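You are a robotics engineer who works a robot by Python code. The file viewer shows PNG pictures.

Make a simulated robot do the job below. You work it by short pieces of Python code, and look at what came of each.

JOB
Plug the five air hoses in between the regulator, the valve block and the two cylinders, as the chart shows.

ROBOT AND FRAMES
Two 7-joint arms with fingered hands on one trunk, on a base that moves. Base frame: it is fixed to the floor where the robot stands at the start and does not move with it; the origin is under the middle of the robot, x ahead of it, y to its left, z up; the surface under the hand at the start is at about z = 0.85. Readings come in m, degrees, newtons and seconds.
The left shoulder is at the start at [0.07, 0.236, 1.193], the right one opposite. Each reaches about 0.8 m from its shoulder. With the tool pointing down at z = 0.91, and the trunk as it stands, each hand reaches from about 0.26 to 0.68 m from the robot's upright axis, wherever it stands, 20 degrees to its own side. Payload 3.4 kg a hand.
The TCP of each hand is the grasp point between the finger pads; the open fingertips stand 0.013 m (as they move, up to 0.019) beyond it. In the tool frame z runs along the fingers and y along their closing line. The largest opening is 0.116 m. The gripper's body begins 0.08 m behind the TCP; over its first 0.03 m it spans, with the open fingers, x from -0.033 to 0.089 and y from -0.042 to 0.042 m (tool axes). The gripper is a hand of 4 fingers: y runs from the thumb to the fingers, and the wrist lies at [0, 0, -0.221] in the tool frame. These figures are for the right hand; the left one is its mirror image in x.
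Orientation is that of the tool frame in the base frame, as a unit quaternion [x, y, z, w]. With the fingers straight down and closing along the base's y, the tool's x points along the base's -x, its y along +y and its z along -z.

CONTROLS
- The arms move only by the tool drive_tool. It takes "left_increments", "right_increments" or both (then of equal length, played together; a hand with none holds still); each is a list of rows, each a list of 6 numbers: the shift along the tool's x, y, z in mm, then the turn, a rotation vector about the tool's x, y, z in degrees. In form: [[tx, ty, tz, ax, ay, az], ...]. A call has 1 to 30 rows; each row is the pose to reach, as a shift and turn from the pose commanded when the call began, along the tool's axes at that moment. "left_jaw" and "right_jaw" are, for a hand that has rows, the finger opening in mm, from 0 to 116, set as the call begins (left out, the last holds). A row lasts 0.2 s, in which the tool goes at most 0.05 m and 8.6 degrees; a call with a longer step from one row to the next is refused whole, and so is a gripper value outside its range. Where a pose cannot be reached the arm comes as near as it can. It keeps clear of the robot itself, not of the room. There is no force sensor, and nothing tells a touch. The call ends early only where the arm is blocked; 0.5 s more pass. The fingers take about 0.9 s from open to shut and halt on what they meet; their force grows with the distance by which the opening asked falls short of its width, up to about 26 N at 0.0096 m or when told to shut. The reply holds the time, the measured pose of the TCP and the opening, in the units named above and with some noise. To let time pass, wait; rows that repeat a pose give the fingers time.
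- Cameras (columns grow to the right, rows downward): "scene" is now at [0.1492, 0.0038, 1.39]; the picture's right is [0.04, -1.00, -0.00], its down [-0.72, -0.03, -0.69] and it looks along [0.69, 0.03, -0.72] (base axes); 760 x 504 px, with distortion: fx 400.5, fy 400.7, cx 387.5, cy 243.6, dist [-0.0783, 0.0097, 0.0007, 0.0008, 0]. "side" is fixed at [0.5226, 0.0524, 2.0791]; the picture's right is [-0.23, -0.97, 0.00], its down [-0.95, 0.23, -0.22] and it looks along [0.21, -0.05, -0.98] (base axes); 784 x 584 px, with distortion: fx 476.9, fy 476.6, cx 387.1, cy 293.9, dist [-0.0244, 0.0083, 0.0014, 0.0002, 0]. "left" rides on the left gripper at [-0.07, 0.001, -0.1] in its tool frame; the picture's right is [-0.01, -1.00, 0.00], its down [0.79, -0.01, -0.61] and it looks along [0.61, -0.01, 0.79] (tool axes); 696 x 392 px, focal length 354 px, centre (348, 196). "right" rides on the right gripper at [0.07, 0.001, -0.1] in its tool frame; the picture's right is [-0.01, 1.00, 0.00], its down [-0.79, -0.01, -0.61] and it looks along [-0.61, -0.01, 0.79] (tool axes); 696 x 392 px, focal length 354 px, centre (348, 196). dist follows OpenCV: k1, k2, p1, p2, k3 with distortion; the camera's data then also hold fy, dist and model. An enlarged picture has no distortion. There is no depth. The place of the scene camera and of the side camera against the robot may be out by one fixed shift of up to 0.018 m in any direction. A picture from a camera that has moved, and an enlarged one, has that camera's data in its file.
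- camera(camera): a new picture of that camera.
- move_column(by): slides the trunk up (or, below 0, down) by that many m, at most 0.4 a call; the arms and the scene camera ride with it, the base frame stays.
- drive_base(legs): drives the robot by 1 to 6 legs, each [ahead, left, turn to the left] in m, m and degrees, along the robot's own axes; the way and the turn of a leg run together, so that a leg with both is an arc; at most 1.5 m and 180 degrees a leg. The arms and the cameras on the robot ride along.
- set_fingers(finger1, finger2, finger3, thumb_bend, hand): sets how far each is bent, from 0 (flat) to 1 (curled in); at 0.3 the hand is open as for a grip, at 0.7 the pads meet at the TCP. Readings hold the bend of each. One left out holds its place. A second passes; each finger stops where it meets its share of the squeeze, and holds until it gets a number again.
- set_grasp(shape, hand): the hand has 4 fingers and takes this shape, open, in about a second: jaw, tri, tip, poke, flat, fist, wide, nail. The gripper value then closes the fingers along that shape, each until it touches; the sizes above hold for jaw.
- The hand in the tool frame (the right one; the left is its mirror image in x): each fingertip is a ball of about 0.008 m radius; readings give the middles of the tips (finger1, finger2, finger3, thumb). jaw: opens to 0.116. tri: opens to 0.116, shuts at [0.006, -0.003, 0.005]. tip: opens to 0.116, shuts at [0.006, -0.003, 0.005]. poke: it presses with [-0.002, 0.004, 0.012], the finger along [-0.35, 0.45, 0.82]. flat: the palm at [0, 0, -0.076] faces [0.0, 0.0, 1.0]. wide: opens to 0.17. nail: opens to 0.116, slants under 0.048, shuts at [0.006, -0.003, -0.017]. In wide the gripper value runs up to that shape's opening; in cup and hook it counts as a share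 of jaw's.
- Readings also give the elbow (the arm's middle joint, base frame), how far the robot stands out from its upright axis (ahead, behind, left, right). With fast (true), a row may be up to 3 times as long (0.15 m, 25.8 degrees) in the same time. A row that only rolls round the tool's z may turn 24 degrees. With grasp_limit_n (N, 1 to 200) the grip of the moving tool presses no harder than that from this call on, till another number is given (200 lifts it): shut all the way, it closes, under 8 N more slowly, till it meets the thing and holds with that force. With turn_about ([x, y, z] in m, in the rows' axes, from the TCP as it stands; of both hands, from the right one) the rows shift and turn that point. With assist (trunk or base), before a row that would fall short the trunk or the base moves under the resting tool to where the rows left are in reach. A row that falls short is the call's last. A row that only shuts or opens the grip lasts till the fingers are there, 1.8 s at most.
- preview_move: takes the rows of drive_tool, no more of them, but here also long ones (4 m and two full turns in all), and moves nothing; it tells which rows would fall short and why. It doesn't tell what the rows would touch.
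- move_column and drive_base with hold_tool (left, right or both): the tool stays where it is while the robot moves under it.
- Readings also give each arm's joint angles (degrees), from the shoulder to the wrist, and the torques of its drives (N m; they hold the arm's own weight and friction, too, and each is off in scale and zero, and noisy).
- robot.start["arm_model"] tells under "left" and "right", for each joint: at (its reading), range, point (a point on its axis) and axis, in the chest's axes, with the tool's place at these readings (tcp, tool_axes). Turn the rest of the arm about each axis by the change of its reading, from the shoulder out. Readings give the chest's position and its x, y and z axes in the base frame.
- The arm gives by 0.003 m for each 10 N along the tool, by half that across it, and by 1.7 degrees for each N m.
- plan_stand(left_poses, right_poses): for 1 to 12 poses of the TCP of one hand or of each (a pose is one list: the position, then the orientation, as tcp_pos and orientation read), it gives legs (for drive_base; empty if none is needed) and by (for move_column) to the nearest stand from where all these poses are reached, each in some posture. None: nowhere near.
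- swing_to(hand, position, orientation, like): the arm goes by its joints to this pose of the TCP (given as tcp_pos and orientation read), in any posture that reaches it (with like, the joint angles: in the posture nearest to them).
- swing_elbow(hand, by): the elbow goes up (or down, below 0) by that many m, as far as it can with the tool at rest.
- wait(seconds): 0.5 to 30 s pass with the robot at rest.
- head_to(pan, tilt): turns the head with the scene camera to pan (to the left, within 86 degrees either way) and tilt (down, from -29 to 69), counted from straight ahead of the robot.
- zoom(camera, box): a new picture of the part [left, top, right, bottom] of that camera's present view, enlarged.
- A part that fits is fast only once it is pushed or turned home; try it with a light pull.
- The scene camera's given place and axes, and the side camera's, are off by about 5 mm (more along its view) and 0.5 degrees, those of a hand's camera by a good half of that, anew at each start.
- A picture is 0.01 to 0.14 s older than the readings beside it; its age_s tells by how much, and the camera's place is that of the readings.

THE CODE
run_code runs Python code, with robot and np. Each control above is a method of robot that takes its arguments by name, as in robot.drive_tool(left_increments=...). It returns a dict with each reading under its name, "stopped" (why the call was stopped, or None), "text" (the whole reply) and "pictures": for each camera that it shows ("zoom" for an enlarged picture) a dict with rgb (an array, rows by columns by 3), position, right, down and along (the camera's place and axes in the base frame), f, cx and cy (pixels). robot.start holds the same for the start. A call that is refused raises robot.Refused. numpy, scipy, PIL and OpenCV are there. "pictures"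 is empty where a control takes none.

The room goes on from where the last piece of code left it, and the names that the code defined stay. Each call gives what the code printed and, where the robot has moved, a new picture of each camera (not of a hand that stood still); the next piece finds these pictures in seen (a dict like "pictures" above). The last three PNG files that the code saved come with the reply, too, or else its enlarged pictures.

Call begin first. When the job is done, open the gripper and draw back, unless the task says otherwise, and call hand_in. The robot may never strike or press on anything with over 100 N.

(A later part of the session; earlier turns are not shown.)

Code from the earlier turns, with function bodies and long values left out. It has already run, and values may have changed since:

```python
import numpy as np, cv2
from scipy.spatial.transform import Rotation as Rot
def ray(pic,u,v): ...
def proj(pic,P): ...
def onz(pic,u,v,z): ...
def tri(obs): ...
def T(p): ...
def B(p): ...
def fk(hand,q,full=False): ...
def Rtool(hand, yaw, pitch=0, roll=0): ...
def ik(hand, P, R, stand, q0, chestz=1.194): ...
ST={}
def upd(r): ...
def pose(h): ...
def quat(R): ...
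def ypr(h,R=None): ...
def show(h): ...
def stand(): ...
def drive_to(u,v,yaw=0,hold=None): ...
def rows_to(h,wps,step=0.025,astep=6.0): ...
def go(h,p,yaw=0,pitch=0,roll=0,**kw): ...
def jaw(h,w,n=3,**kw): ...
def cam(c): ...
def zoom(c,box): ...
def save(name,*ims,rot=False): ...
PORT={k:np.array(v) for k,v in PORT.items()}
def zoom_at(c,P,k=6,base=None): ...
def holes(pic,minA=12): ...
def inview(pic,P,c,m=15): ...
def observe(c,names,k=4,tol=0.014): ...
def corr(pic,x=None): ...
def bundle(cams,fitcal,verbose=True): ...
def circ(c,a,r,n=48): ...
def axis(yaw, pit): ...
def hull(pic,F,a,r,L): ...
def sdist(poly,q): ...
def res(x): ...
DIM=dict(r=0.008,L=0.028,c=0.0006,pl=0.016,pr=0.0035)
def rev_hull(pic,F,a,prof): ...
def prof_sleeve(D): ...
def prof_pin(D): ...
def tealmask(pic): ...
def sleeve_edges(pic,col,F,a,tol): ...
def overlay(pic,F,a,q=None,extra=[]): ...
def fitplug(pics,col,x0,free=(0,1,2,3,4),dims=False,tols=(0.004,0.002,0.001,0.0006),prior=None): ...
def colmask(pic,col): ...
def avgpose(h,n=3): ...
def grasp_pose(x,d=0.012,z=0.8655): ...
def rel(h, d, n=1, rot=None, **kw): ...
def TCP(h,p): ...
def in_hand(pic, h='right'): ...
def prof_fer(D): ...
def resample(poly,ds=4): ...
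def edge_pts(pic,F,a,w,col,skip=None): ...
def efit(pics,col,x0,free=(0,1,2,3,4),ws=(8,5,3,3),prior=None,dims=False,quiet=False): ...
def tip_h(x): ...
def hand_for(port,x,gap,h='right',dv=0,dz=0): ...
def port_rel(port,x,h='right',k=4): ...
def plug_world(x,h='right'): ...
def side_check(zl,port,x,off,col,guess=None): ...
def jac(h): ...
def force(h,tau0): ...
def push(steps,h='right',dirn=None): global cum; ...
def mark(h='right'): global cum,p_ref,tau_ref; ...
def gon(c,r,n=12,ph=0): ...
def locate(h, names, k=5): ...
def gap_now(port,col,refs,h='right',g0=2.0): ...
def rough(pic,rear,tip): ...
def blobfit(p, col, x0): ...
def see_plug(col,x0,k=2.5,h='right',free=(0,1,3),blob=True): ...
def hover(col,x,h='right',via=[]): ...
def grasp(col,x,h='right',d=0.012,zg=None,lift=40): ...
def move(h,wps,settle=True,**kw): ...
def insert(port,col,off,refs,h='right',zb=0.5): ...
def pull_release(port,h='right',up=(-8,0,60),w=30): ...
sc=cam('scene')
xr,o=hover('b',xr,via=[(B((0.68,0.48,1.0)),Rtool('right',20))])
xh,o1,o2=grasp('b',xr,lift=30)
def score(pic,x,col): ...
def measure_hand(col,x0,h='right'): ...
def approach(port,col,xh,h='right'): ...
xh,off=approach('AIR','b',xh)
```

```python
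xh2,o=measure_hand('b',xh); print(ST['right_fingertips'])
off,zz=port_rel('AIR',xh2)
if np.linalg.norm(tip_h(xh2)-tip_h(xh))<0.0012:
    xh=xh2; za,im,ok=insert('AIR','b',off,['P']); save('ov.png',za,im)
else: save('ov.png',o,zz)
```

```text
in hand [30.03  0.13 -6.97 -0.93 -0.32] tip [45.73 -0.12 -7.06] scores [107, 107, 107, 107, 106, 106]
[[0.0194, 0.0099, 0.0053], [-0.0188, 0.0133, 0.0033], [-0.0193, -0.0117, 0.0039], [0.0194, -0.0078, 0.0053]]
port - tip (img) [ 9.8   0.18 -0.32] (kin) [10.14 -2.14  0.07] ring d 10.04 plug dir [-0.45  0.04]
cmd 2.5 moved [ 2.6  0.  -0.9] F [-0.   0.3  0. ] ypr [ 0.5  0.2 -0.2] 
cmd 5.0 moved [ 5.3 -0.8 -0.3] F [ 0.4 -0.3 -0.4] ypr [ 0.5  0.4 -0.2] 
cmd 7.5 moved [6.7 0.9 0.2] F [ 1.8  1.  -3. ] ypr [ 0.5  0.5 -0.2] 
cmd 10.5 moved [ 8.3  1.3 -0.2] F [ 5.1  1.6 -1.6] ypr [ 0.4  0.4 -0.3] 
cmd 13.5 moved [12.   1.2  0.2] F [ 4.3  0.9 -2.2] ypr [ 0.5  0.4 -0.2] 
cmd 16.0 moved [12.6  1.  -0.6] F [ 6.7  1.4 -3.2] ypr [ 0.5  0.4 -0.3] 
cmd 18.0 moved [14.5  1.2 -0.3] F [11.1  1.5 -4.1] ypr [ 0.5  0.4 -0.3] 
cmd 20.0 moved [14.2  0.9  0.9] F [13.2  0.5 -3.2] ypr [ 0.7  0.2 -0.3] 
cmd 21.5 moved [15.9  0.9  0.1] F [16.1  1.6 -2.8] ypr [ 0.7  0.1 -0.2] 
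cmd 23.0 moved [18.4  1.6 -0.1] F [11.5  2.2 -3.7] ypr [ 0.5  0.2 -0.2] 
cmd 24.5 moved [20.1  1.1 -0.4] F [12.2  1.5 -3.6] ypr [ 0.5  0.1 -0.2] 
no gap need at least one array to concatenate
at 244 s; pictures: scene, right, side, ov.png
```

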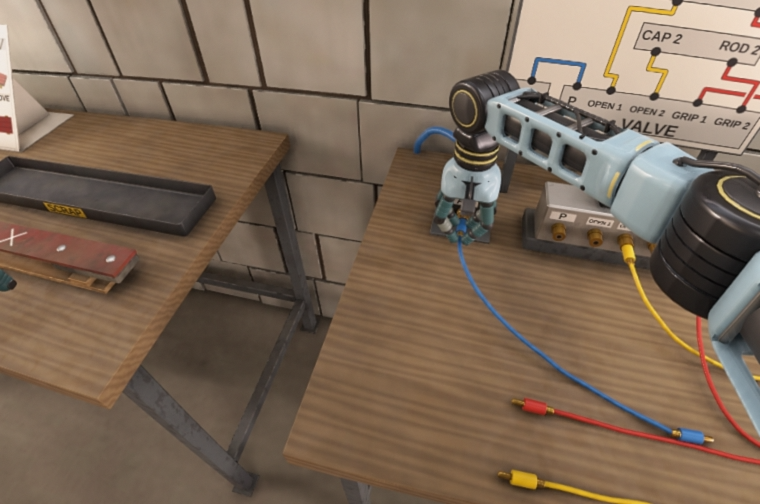

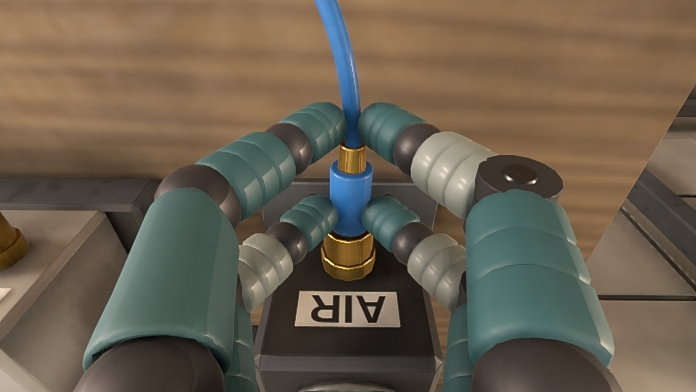

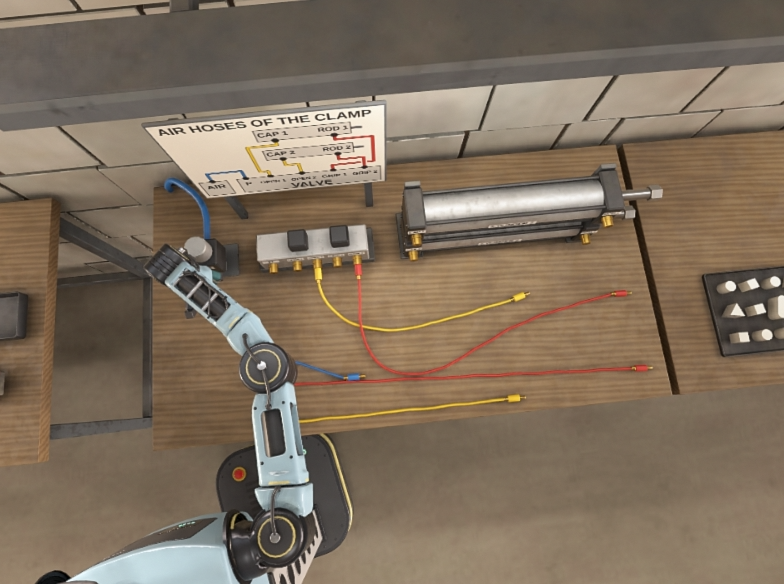

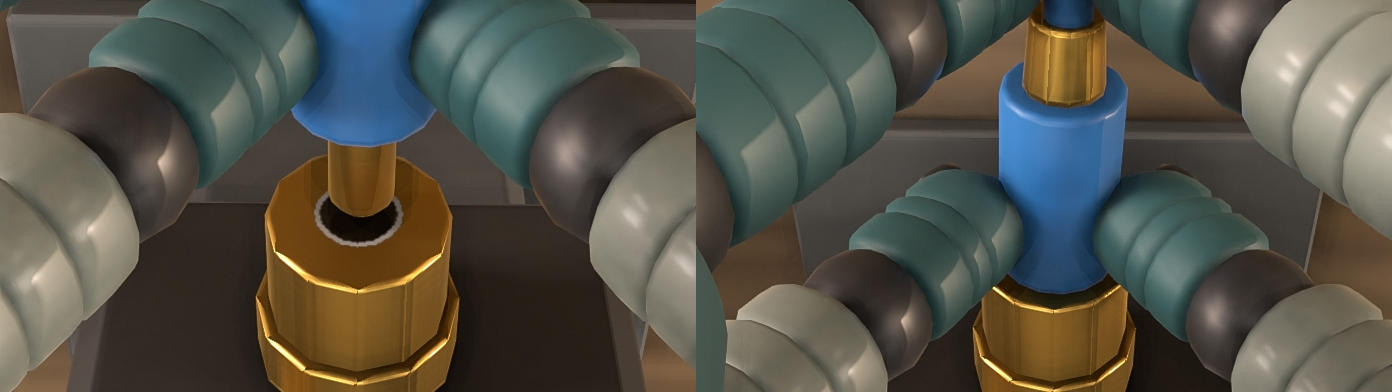

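```python
z1,z2=pull_release('AIR'); save('ov.png',z1,z2)
go('right',(0.70,0.42,1.02),-20)
sc=cam('scene'); z=zoom('scene',[620,390,760,480]); save('ov2.png',z)
```

```text
cmd 21.5 moved [19.7  1.2 -0.3] F [ 5.9  1.5 -2.2] ypr [ 0.6  0.4 -0.3] 
cmd 20.0 moved [18.6  0.4 -0.4] F [ 2.6  0.5 -3.5] ypr [ 0.5  0.4 -0.2] 
cmd 18.5 moved [18.3  0.5 -0.7] F [-1.3  1.3 -3.7] ypr [ 0.5  0.5 -0.2] 
cmd 17.0 moved [18.8  1.4 -1.4] F [-4.   1.2 -3.1] ypr [ 0.5  0.7 -0.2] 
cmd 18.5 moved [19.   1.3 -1.2] F [-1.5  1.1 -2.5] ypr [ 0.6  0.7 -0.2]
at 255 s; pictures: scene, right, side, ov.png, ov2.png
```

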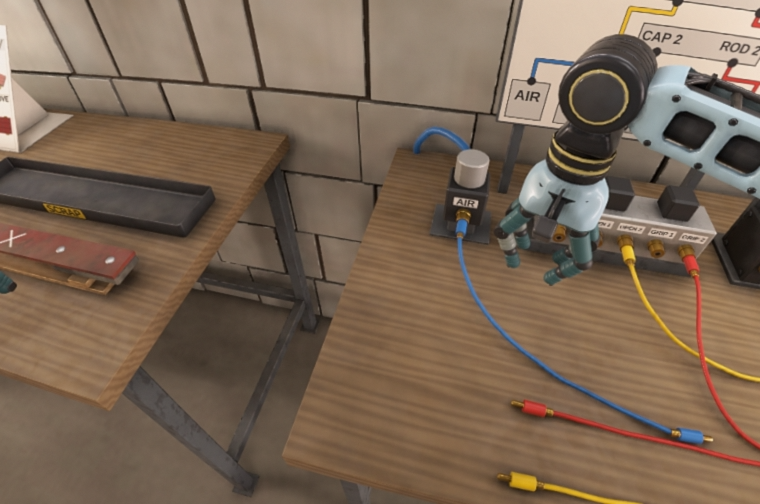

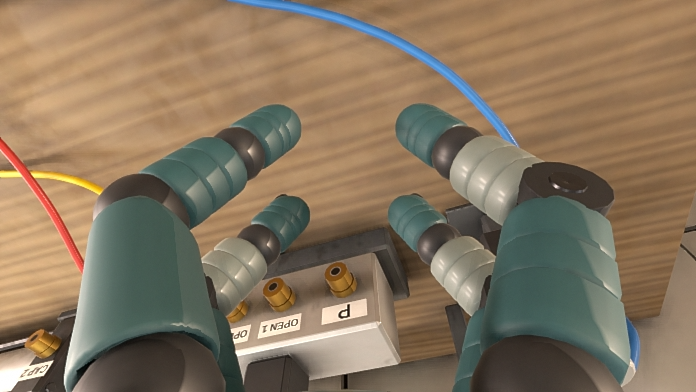

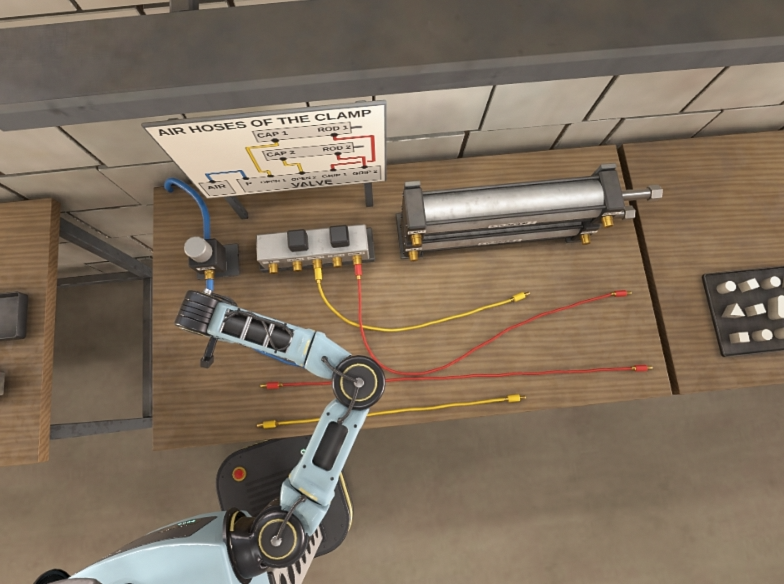

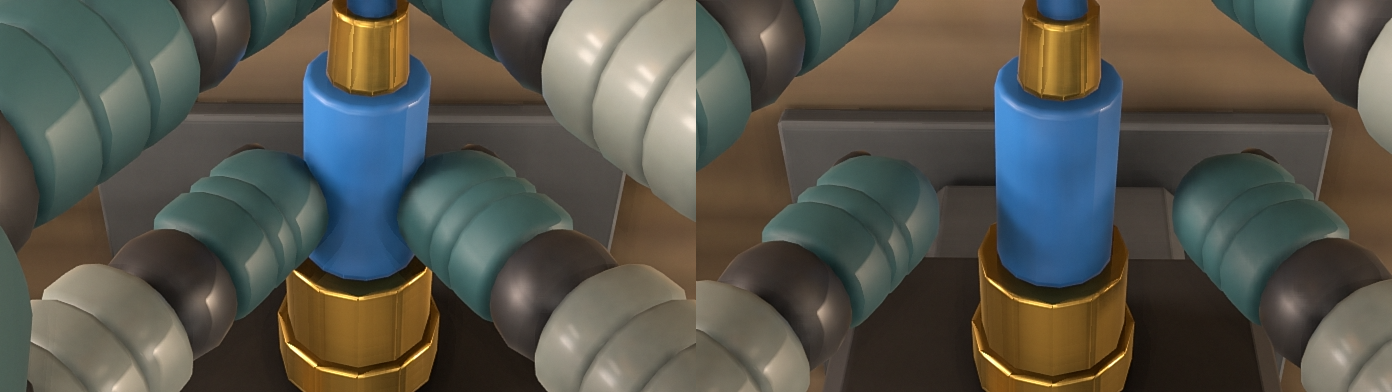

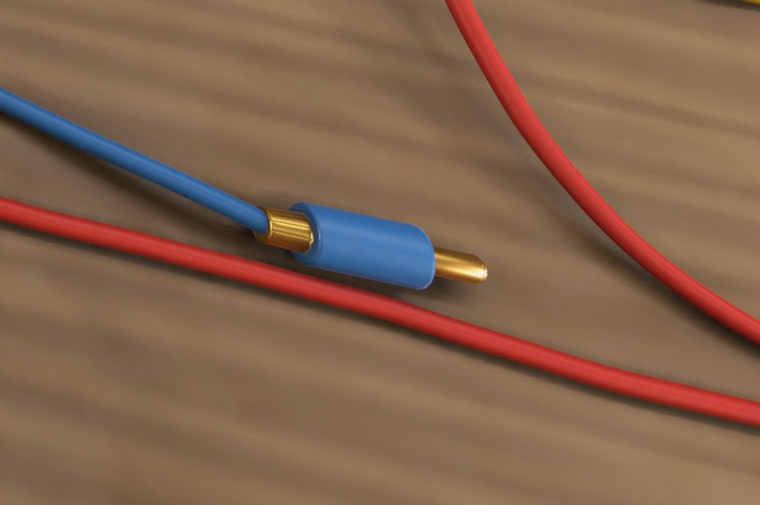

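```python
xr=rough(z,(258,222),(487,270))
xr,o=hover('b',xr,via=[(B((0.62,0.28,0.99)),Rtool('right',-60))]); show('right')
pz=corr(z)
for px in [(100,236),(250,273),(370,305),(500,345)]: print(T(onz(pz,*px,0.854)))
save('ov.png',o)
```

```text
rough [0.5825 0.1683 0.859 ] -89.82042228160005 0.05679859982778257
fit [580.27 166.39 859.   -89.61   0.  ] rms 0.74 [166] 
efit [580.28 166.24 859.   -89.7    0.  ] tip [580.4 150.5 859. ] med 0.27 [[79, 21, 18]] 
right T [0.5838 0.2004 0.9272] ypr [-90.2   0.3  -0.3] w 0.0341 q [79.6, 104.0, -90.5, 132.2, 84.7, -80.9, 41.2] stopped None
[0.5714 0.248  0.854 ]
[0.5701 0.2104 0.854 ]
[0.5685 0.1811 0.854 ]
[0.5654 0.1507 0.854 ]
at 258 s; pictures: scene, right, side, ov.png
```

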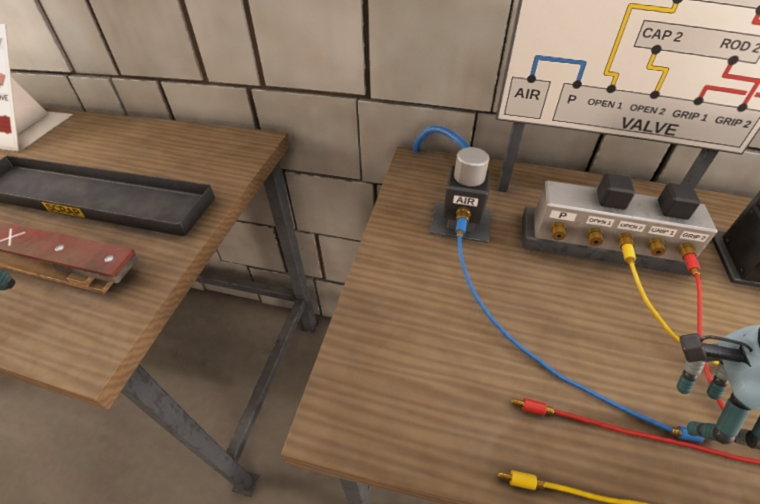

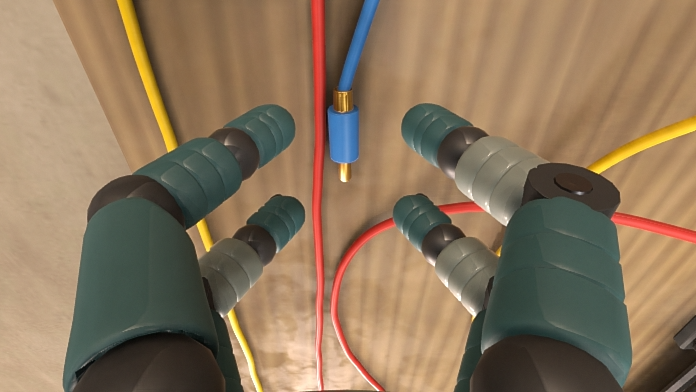

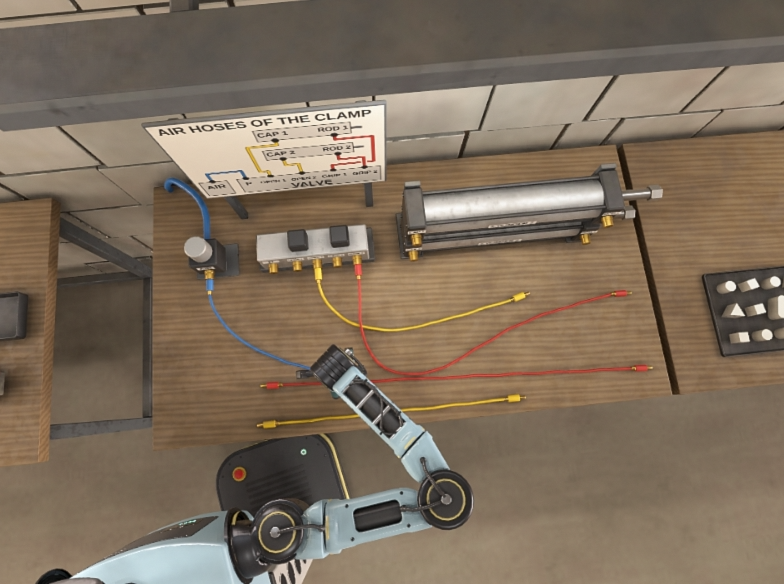

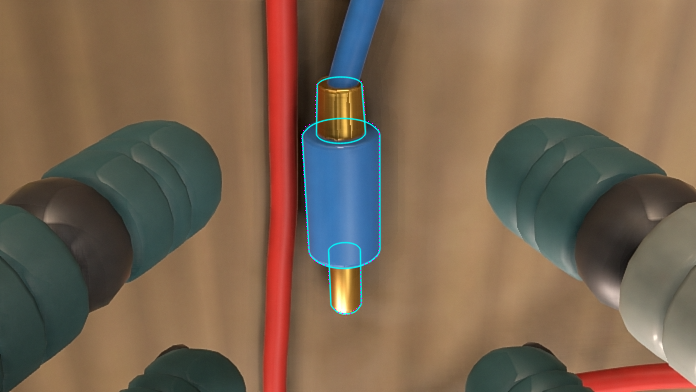

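```python
p=grasp_pose(xr,0.014,0.8718)
go('right',p+[0,0,0.012],xr[3],step=0.012); go('right',p,xr[3],step=0.004); show('right')
rel('right',[40,0,0],n=10); upd(robot.wait(seconds=0.5)); show('right')
z1=zoom_at('right',TCP('right',[-0.01,0,0.01]),1.6); save('ov.png',z1)
```

```text
right T [0.579  0.1995 0.8721] ypr [-89.7  -0.2  -0.1] w 0.0341 q [73.5, 101.7, -96.4, 130.0, 77.9, -70.5, 42.3] stopped None
right T [0.6178 0.1999 0.8712] ypr [-89.7  -0.2  -0.1] w 0.0341 q [74.0, 94.7, -94.3, 121.7, 80.4, -71.9, 40.5] stopped None
at 265 s; pictures: scene, right, side, ov.png
```

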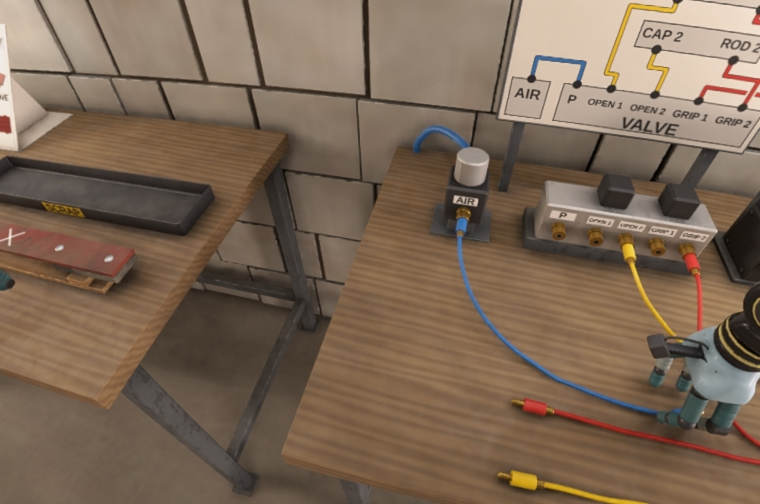

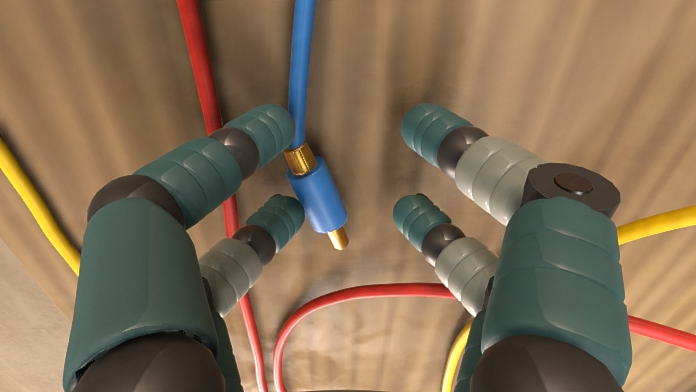

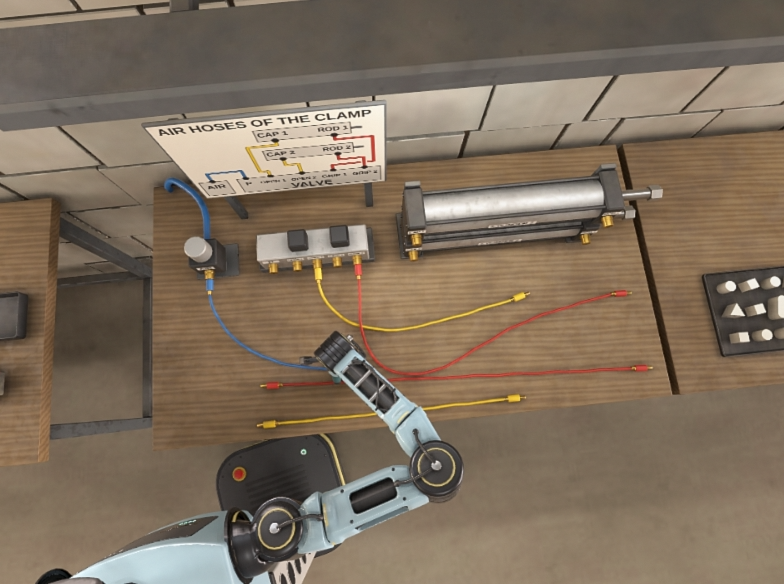

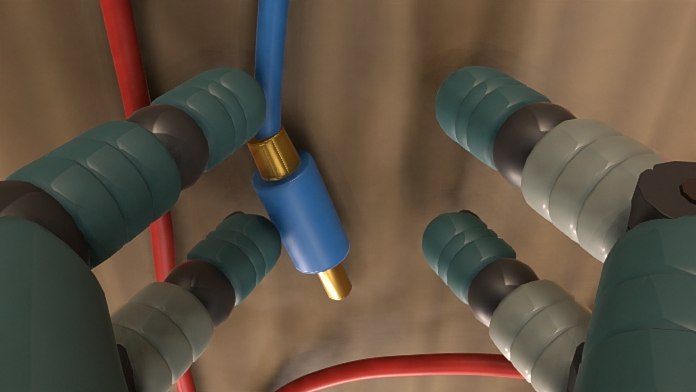

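```python
rel('right',[0,0,-6.3],n=2); upd(robot.wait(seconds=0.5)); show('right')
zh=zoom_at('right',TCP('right',[-0.018,0,0.005]),2.2); ph=in_hand(zh)
x0=blobfit(ph,'b',np.array([30,-8,-6.,19,0])); x0,_=fitplug([ph],'b',x0,free=(0,1,3)); xa,o=efit([ph],'b',x0,free=(0,1,3)); save('ov.png',o[0])
xw=plug_world(xa); print(xw, grasp_pose(xw))
```

```text
right T [0.617  0.2    0.8648] ypr [-89.7  -0.3  -0.2] w 0.034 q [73.3, 94.3, -94.8, 121.2, 79.9, -71.0, 40.6] stopped None
fit [31.69 -5.5  -6.   19.23  0.  ] rms 1.19 [147] 
efit [32.07 -4.9  -6.   19.77  0.  ] tip [46.8  0.4 -6. ] med 0.52 [[52, 23, 11]] 
[612.2366 167.9069 858.6401 -69.9535  -0.3564] [0.6016 0.197  0.8655]
at 266 s; pictures: scene, right, side, ov.png
```

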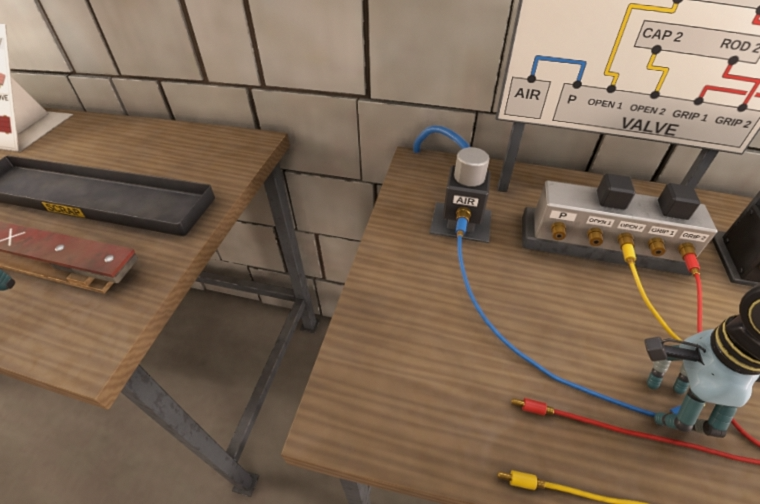

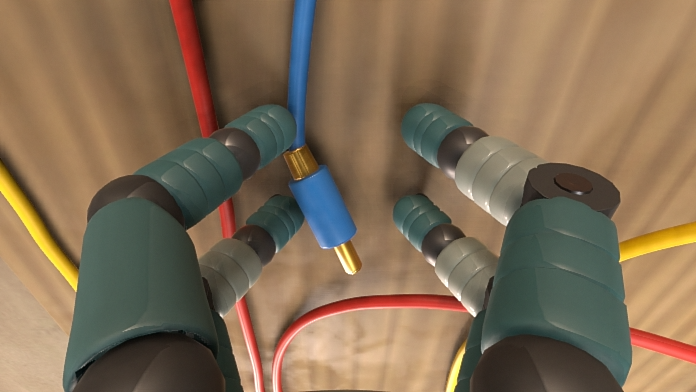

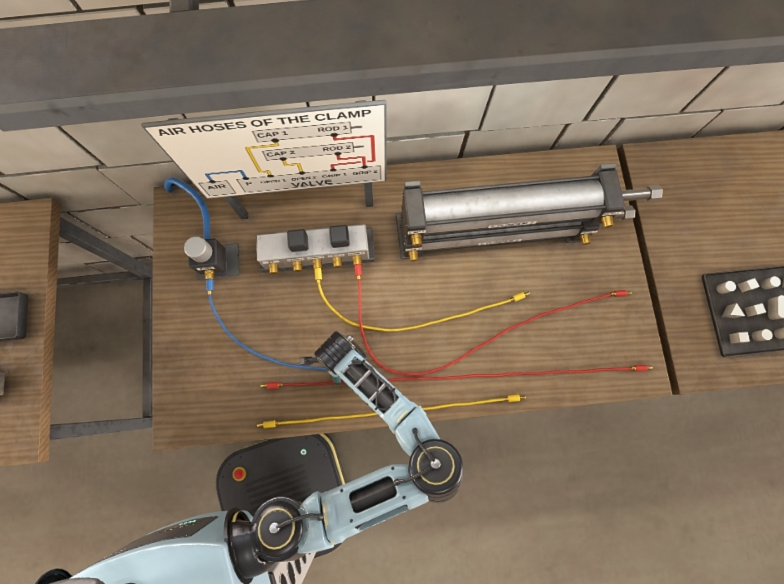

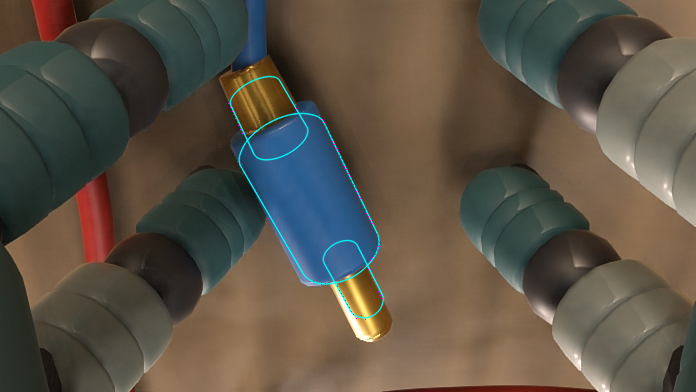

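```python
xb,o=efit([ph],'b',xa+[1,0,1,0,8],ws=(14,9,5,3))
rel('right',[-8,0,1],n=4,rot=[0,0,5]); upd(robot.wait(seconds=0.5)); show('right')
zh=zoom_at('right',TCP('right',[-0.018,0,0.005]),2.2); ph=in_hand(zh)
x0=blobfit(ph,'b',np.array([30,-3,-7.,10,0])); x0,_=fitplug([ph],'b',x0,free=(0,1,3)); xa,o2=efit([ph],'b',x0,free=(0,1,3,4),ws=(14,9,5,3)); save('ov.png',o[0],o2[0])
```

```text
efit [26.28 -4.47  2.   24.97 17.41] tip [39.9  1.9  6.7] med 0.25 [[86, 41, 26]] 
right T [0.6115 0.1998 0.8655] ypr [-84.7  -0.4  -0.1] w 0.034 q [72.8, 95.9, -94.6, 123.1, 79.5, -70.7, 35.9] stopped None
fit [27.62  0.51 -7.   20.21  0.  ] rms 1.04 [144] 
efit [27.48  0.82 -7.   21.08  0.15] tip [42.1  6.5 -7. ] med 0.23 [[92, 28, 18]]
at 268 s; pictures: scene, right, side, ov.png
```

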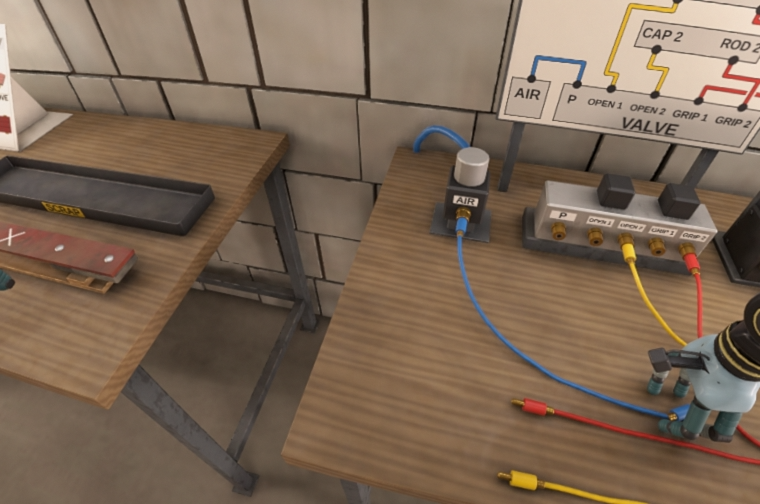

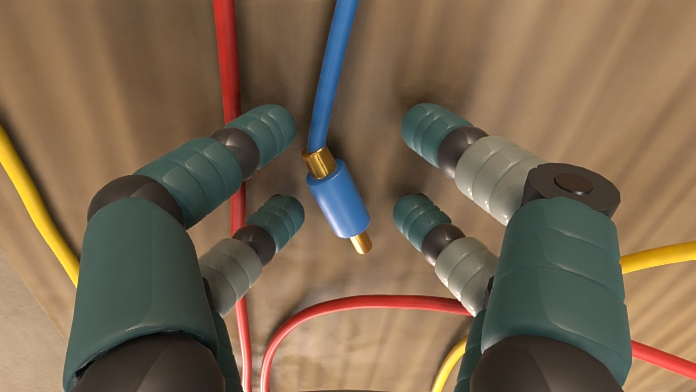

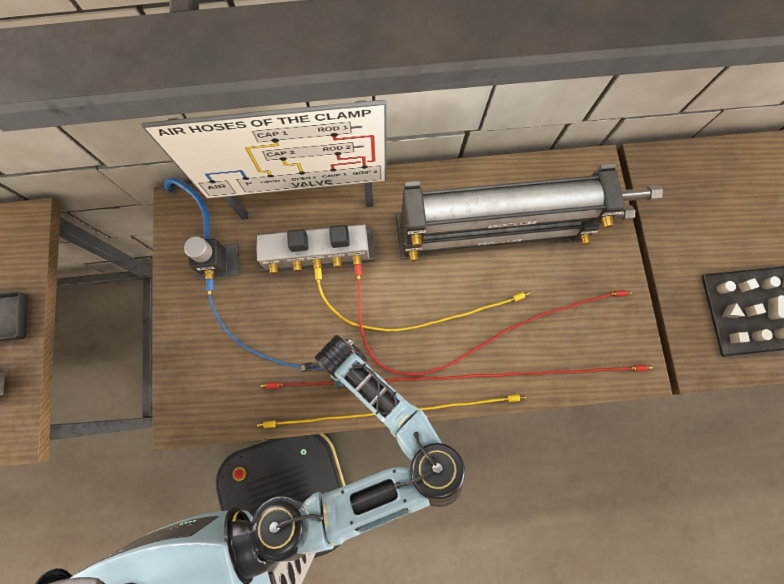

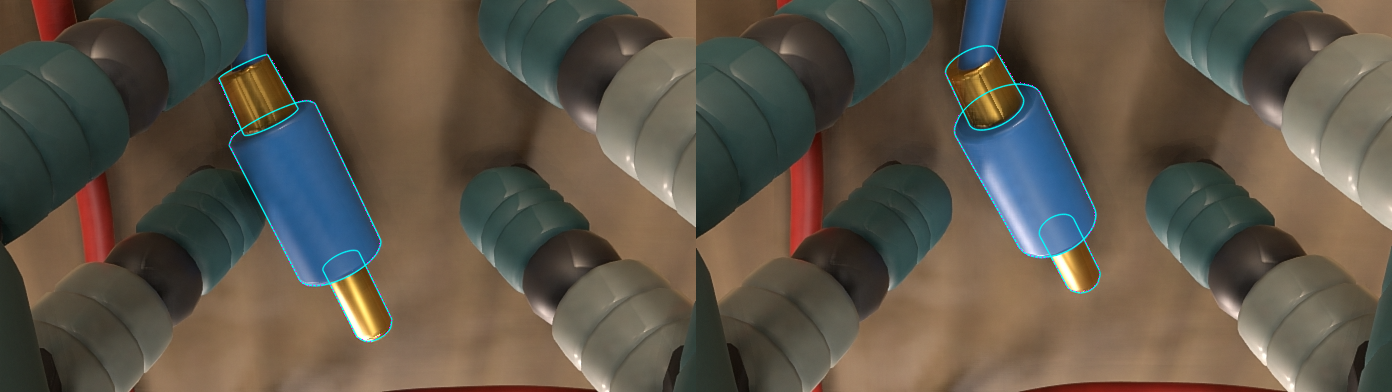

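```python
e=Rot.from_euler('z',ypr('right')[0],degrees=True).apply([-2.7,-2.7,-0.7])
rel('right',e,n=3,rot=[0,0,4]); upd(robot.wait(seconds=0.5))
jaw('right',0,n=1,grasp_limit_n=5); print(ST['right_width'],ST['right_fingertips'])
z1=zoom_at('right',TCP('right',[-0.018,0,0.005]),2.2)
jaw('right',28,n=3,grasp_limit_n=200); upd(robot.wait(seconds=0.5))
zh=zoom_at('right',TCP('right',[-0.018,0,0.005]),2.2); ph=in_hand(zh)
x0=blobfit(ph,'b',np.array([30,0,-6.,5,0])); x0,_=fitplug([ph],'b',x0,free=(0,1,3)); xa,o2=efit([ph],'b',x0,free=(0,1,3,4),ws=(14,9,5,3)); save('ov.png',z1,o2[0]); show('right')
```

```text
0.0011 [[0.0194, 0.0107, 0.0063], [-0.019, 0.0129, 0.0034], [-0.0183, -0.0152, 0.0038], [0.0182, -0.009, 0.0061]]
fit [31.9  -8.15 -6.   -8.13  0.  ] rms 1.06 [151] 
efit [32.11 -8.1  -6.   -8.06  0.58] tip [ 47.6 -10.3  -5.8] med 0.26 [[80, 17, 19]] 
right T [0.6081 0.2023 0.8663] ypr [-80.6  -0.2  -0.1] w 0.0292 q [72.4, 95.8, -94.6, 123.7, 79.1, -70.5, 32.5] stopped None
at 273 s; pictures: scene, right, side, ov.png
```

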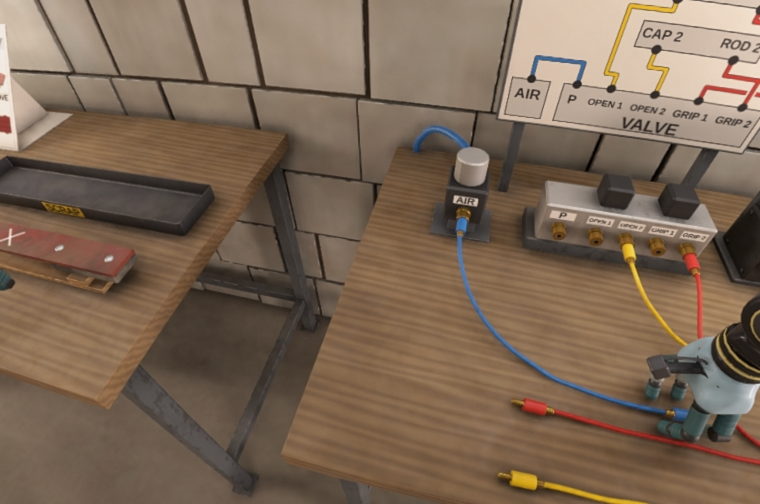

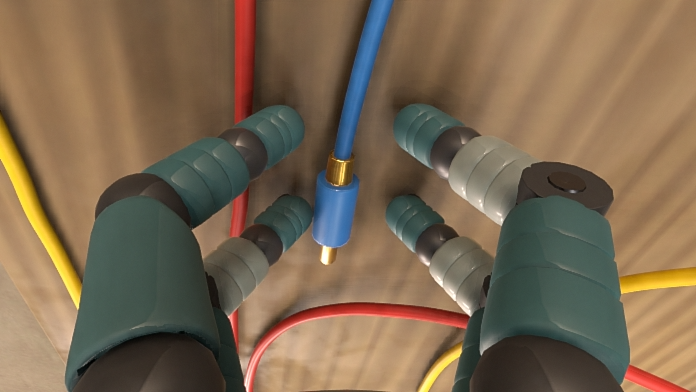

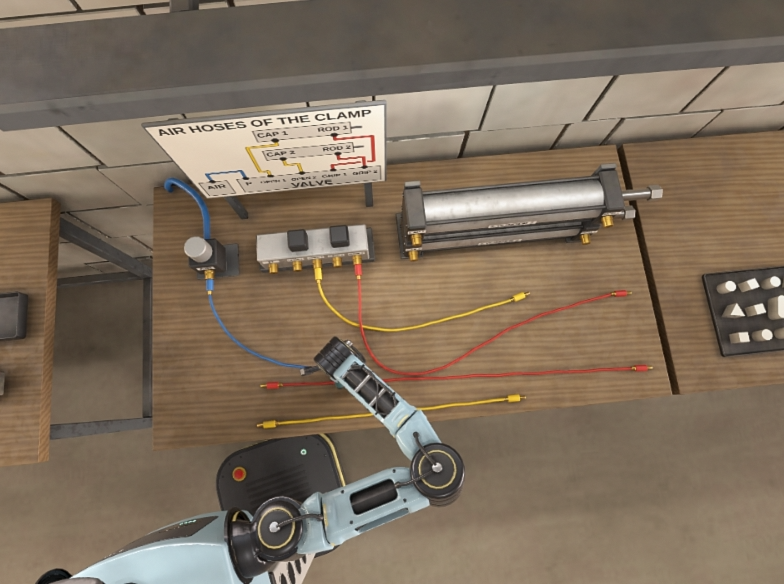

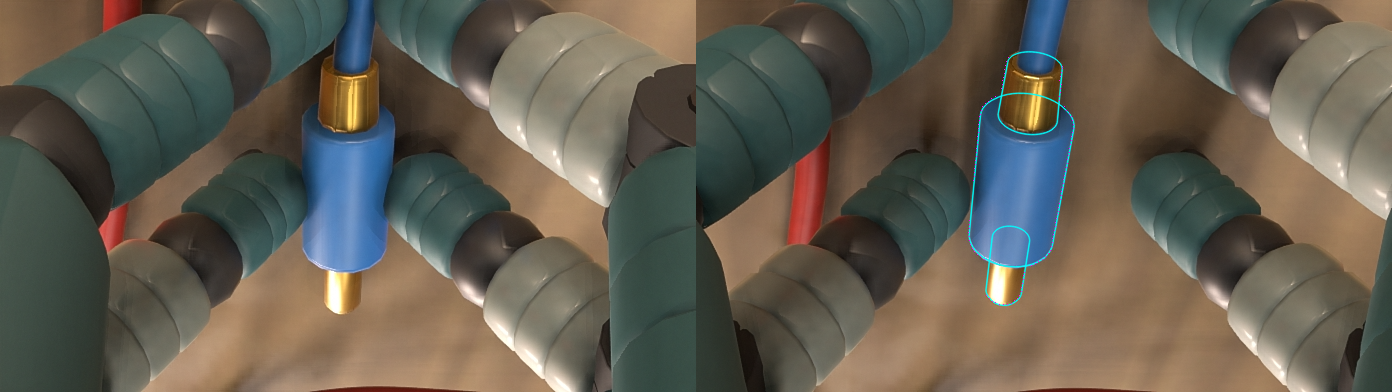

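```python
e=Rot.from_euler('z',ypr('right')[0],degrees=True).apply([1,-2,-0.5])
rel('right',e,n=2,rot=[0,0,-5]); upd(robot.wait(seconds=0.5))
jaw('right',0,n=1,grasp_limit_n=5); jaw('right',0,n=3,grasp_limit_n=200); print(ST['right_width'],ST['right_fingertips'])
rel('right',[5,10,45],n=6); upd(robot.wait(seconds=0.5))
xh,o=measure_hand('b',[30.5,-0.8,-5.3,0,0.5]); save('ov0.png',o)
if abs(xh[2]+5.3)<2.5 and abs(xh[4])<6:
    move('right',[(B((0.68,0.27,0.935)),Rtool('right',-45)),(B((0.76,0.352,0.93)),Rtool('right',0))],step=0.012,astep=4)
    xh,off=approach('P','b',xh)
```

```text
0.0007 [[0.0192, 0.0112, 0.0051], [-0.0192, 0.0124, 0.0044], [-0.0191, -0.0116, 0.0041], [0.0178, -0.0062, 0.0051]]
in hand [31.08 -0.08 -3.84 -2.4   3.45] tip [46.74 -0.74 -2.89] scores [104, 103, 103, 103, 103, 103]
in hand [30.97 -0.06 -3.83 -2.09  3.15] tip [46.64 -0.63 -2.97] scores [114, 114, 114, 114, 114, 114]
in hand [30.94 -0.06 -3.83 -2.13  3.15] tip [46.61 -0.65 -2.97] scores [115, 115, 114, 114, 114, 114]
port - tip (img) [ 9.24  0.52 -0.24] (kin) [ 8.25  0.27 -1.31] ring d 10.02 plug dir [-0.26 -0.08]
at 288 s; pictures: scene, right, side, ov0.png, ov.png
```

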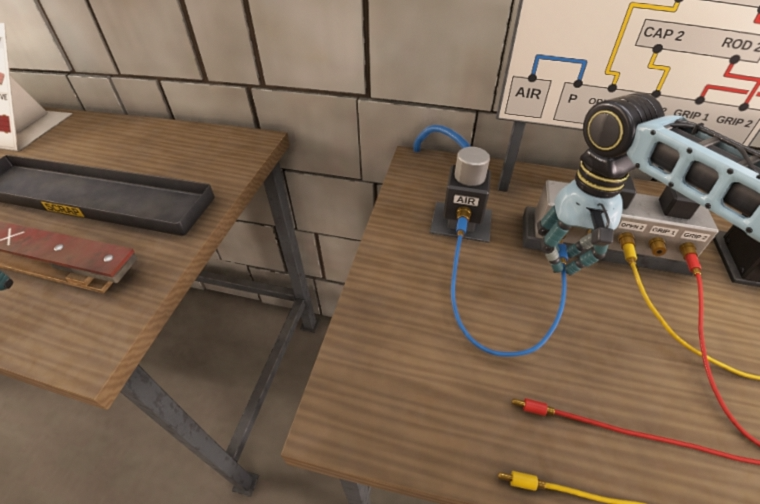

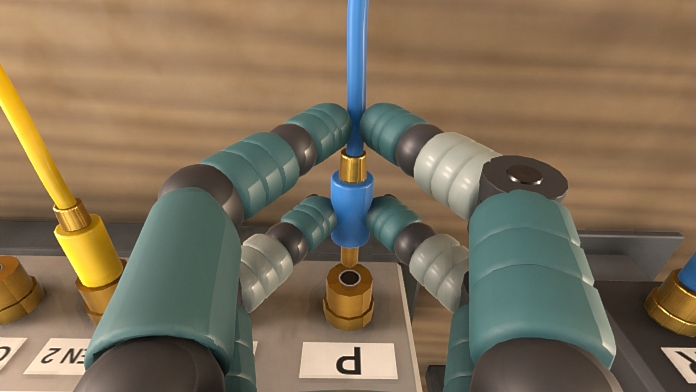

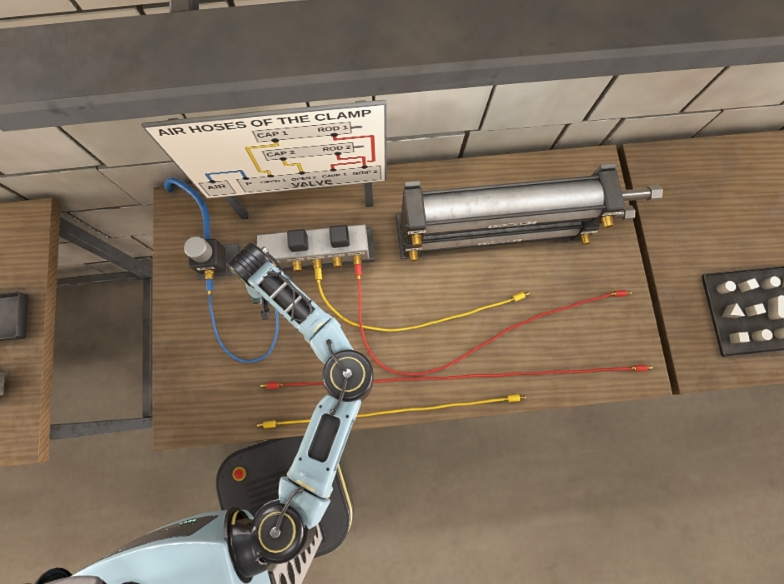

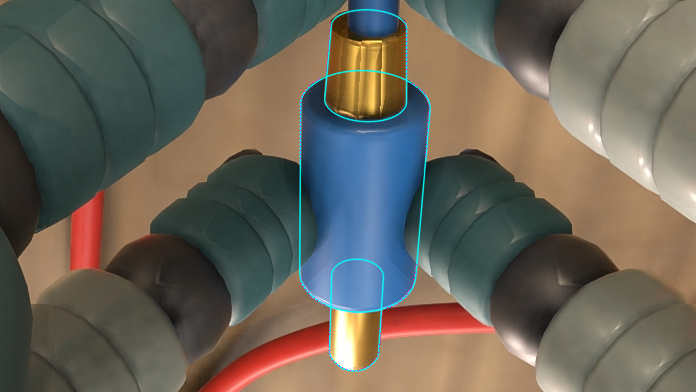

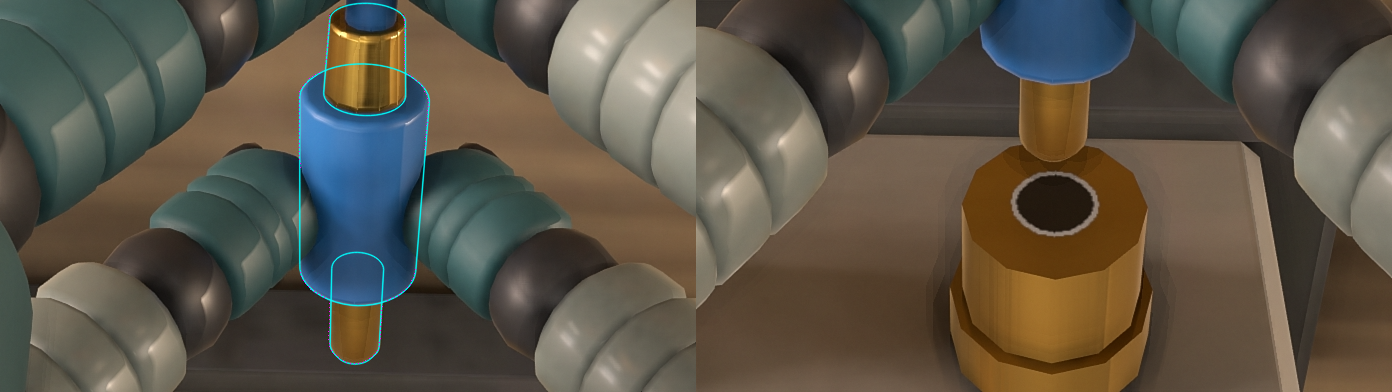

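```python
_insert=insert
def insert(port,col,off,refs=None,h='right',zb=0.4):
    rel(h,[off[0]-3.0,off[1]-(off[0]-3)*0.005,off[2]+zb],n=2); upd(robot.wait(seconds=0.5))
    za=zoom_at(h,B(PORT[port]-[0.004,0,0]),4); mark(h)
    for s in [2.5,2.5,2.5,3]:
        push([s],h)
        if force(h,tau_ref)[0]>9.5: print('early resistance'); return za,zoom_at(h,B(PORT[port]-[0.010,0,0]),3),False
    for s in [3,2.5,2,2,1.5,1.5,1.5]:
        push([s],h)
        if force(h,tau_ref)[0]>23: break
    return za,zoom_at(h,B(PORT[port]-[0.010,0,0]),3),True
za,im,ok=insert('P','b',off); save('ov.png',za,im)
```

```text
cmd 2.5 moved [ 2.1 -0.6  0.1] F [-0.1  0.2  0.3] ypr [ 1.9 -3.3  0.3] 
cmd 5.0 moved [ 3.7 -0.8  0.4] F [ 0.4 -0.4  0.1] ypr [ 1.9 -3.2  0.3] 
cmd 7.5 moved [7.5 0.2 1.1] F [ 1.6 -0.8 -1.1] ypr [ 1.9 -3.2  0.3] 
cmd 10.5 moved [7.3 1.1 0.4] F [ 4.2 -0.5 -1.1] ypr [ 1.9 -3.2  0.2] 
cmd 13.5 moved [11.2  0.4  0.2] F [ 3.8 -0.1 -1. ] ypr [ 1.9 -3.2  0.2] 
cmd 16.0 moved [14.   0.1  0.2] F [ 7.9 -1.5 -1. ] ypr [ 2.1 -3.4  0.2] 
cmd 18.0 moved [13.8 -1.4  1. ] F [10.3 -1.3 -2.7] ypr [ 2.1 -3.4  0.1] 
cmd 20.0 moved [15.1  0.9  0.8] F [13.2 -1.1 -1.5] ypr [ 2.1 -3.6  0.2] 
cmd 21.5 moved [15.4  0.8  0.6] F [15.  -1.3 -2.1] ypr [ 2.1 -3.6  0.2] 
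cmd 23.0 moved [14.1 -0.4  1.4] F [16.3 -1.8 -0.3] ypr [ 2.2 -3.6  0.1] 
cmd 24.5 moved [19.1 -0.4  1.4] F [12.7 -1.5 -2.5] ypr [ 2.1 -3.4  0.1]
at 296 s; pictures: scene, right, side, ov.png
```

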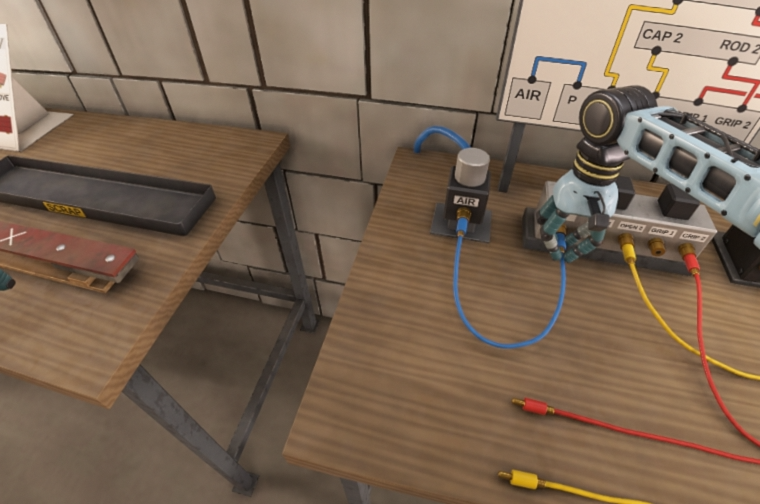

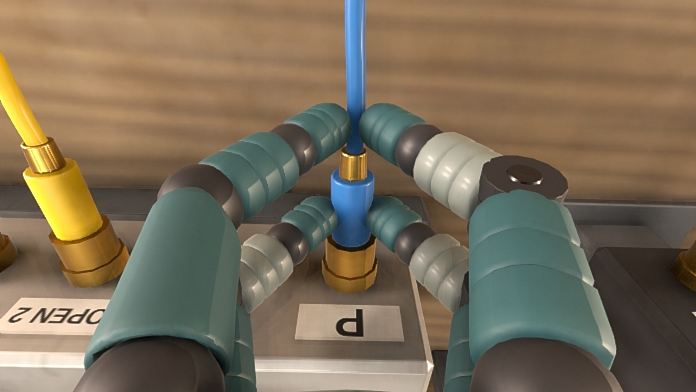

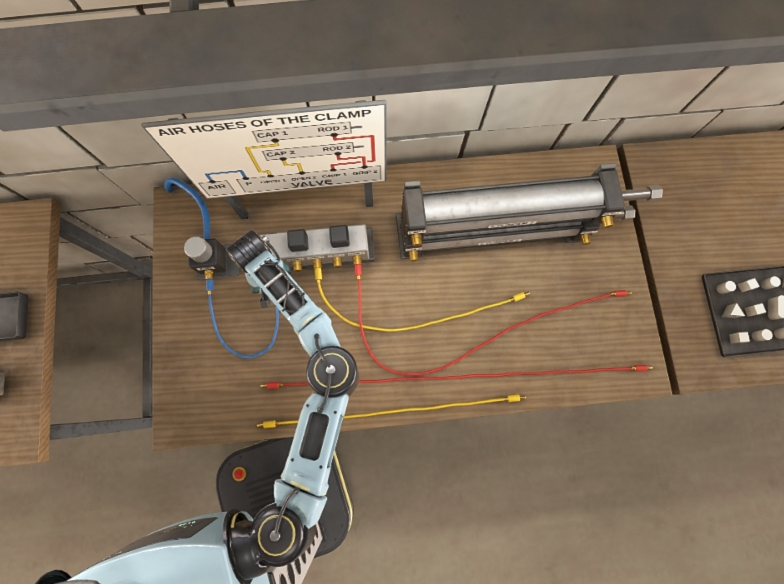

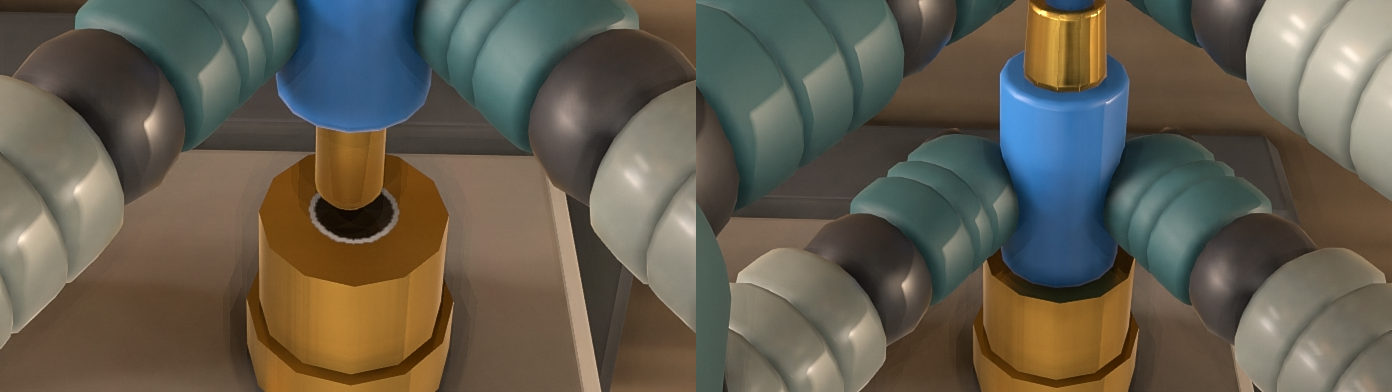

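```python
push([1]); z1,z2=pull_release('P'); save('ov0.png',z1,z2)
go('right',(0.72,0.30,1.0),20)
sc=cam('scene'); xr=rough(sc,(553,413),(511,403))
xr,o=hover('r',xr); save('ov.png',o); show('right')
```

```text
cmd 25.5 moved [19.2 -0.3  1.5] F [14.7 -1.3 -2.7] ypr [ 2.1 -3.4  0.1] 
cmd 22.5 moved [19.1 -0.3  1.4] F [11.5 -1.2 -2.2] ypr [ 2.1 -3.4  0.1] 
cmd 21.0 moved [18.8 -0.1  1.3] F [ 5.4 -0.1 -2.6] ypr [ 2.1 -3.3 -0. ] 
cmd 19.5 moved [18.7 -0.1  1.4] F [ 2.7 -1.  -0.7] ypr [ 2.  -3.2  0.1] 
cmd 18.0 moved [18.5  0.5 -0.1] F [-1.5 -0.1 -2.8] ypr [ 1.9 -3.1  0.2] 
cmd 16.5 moved [18.3  0.5 -0.2] F [-4.5 -0.1 -3.5] ypr [ 1.7 -3.1  0.2] 
cmd 18.0 moved [18.4  0.4 -0.2] F [-3.2 -1.2 -3.4] ypr [ 1.9 -3.1  0.2] 
rough [0.5799 0.3993 0.859 ] 87.14235052208171 0.054918590391122506
fit [580.97 398.52 859.    86.3    0.  ] rms 0.64 [175] 
efit [580.93 398.6  859.    86.5    0.  ] tip [581.9 414.3 859. ] med 0.26 [[82, 28, 21]] 
right T [0.5814 0.3695 0.9267] ypr [87.2  0.3 -0.1] w 0.0339 q [77.0, 71.1, -87.1, 135.2, 80.2, -86.0, -100.5] stopped None
at 309 s; pictures: scene, right, side, ov0.png, ov.png
```

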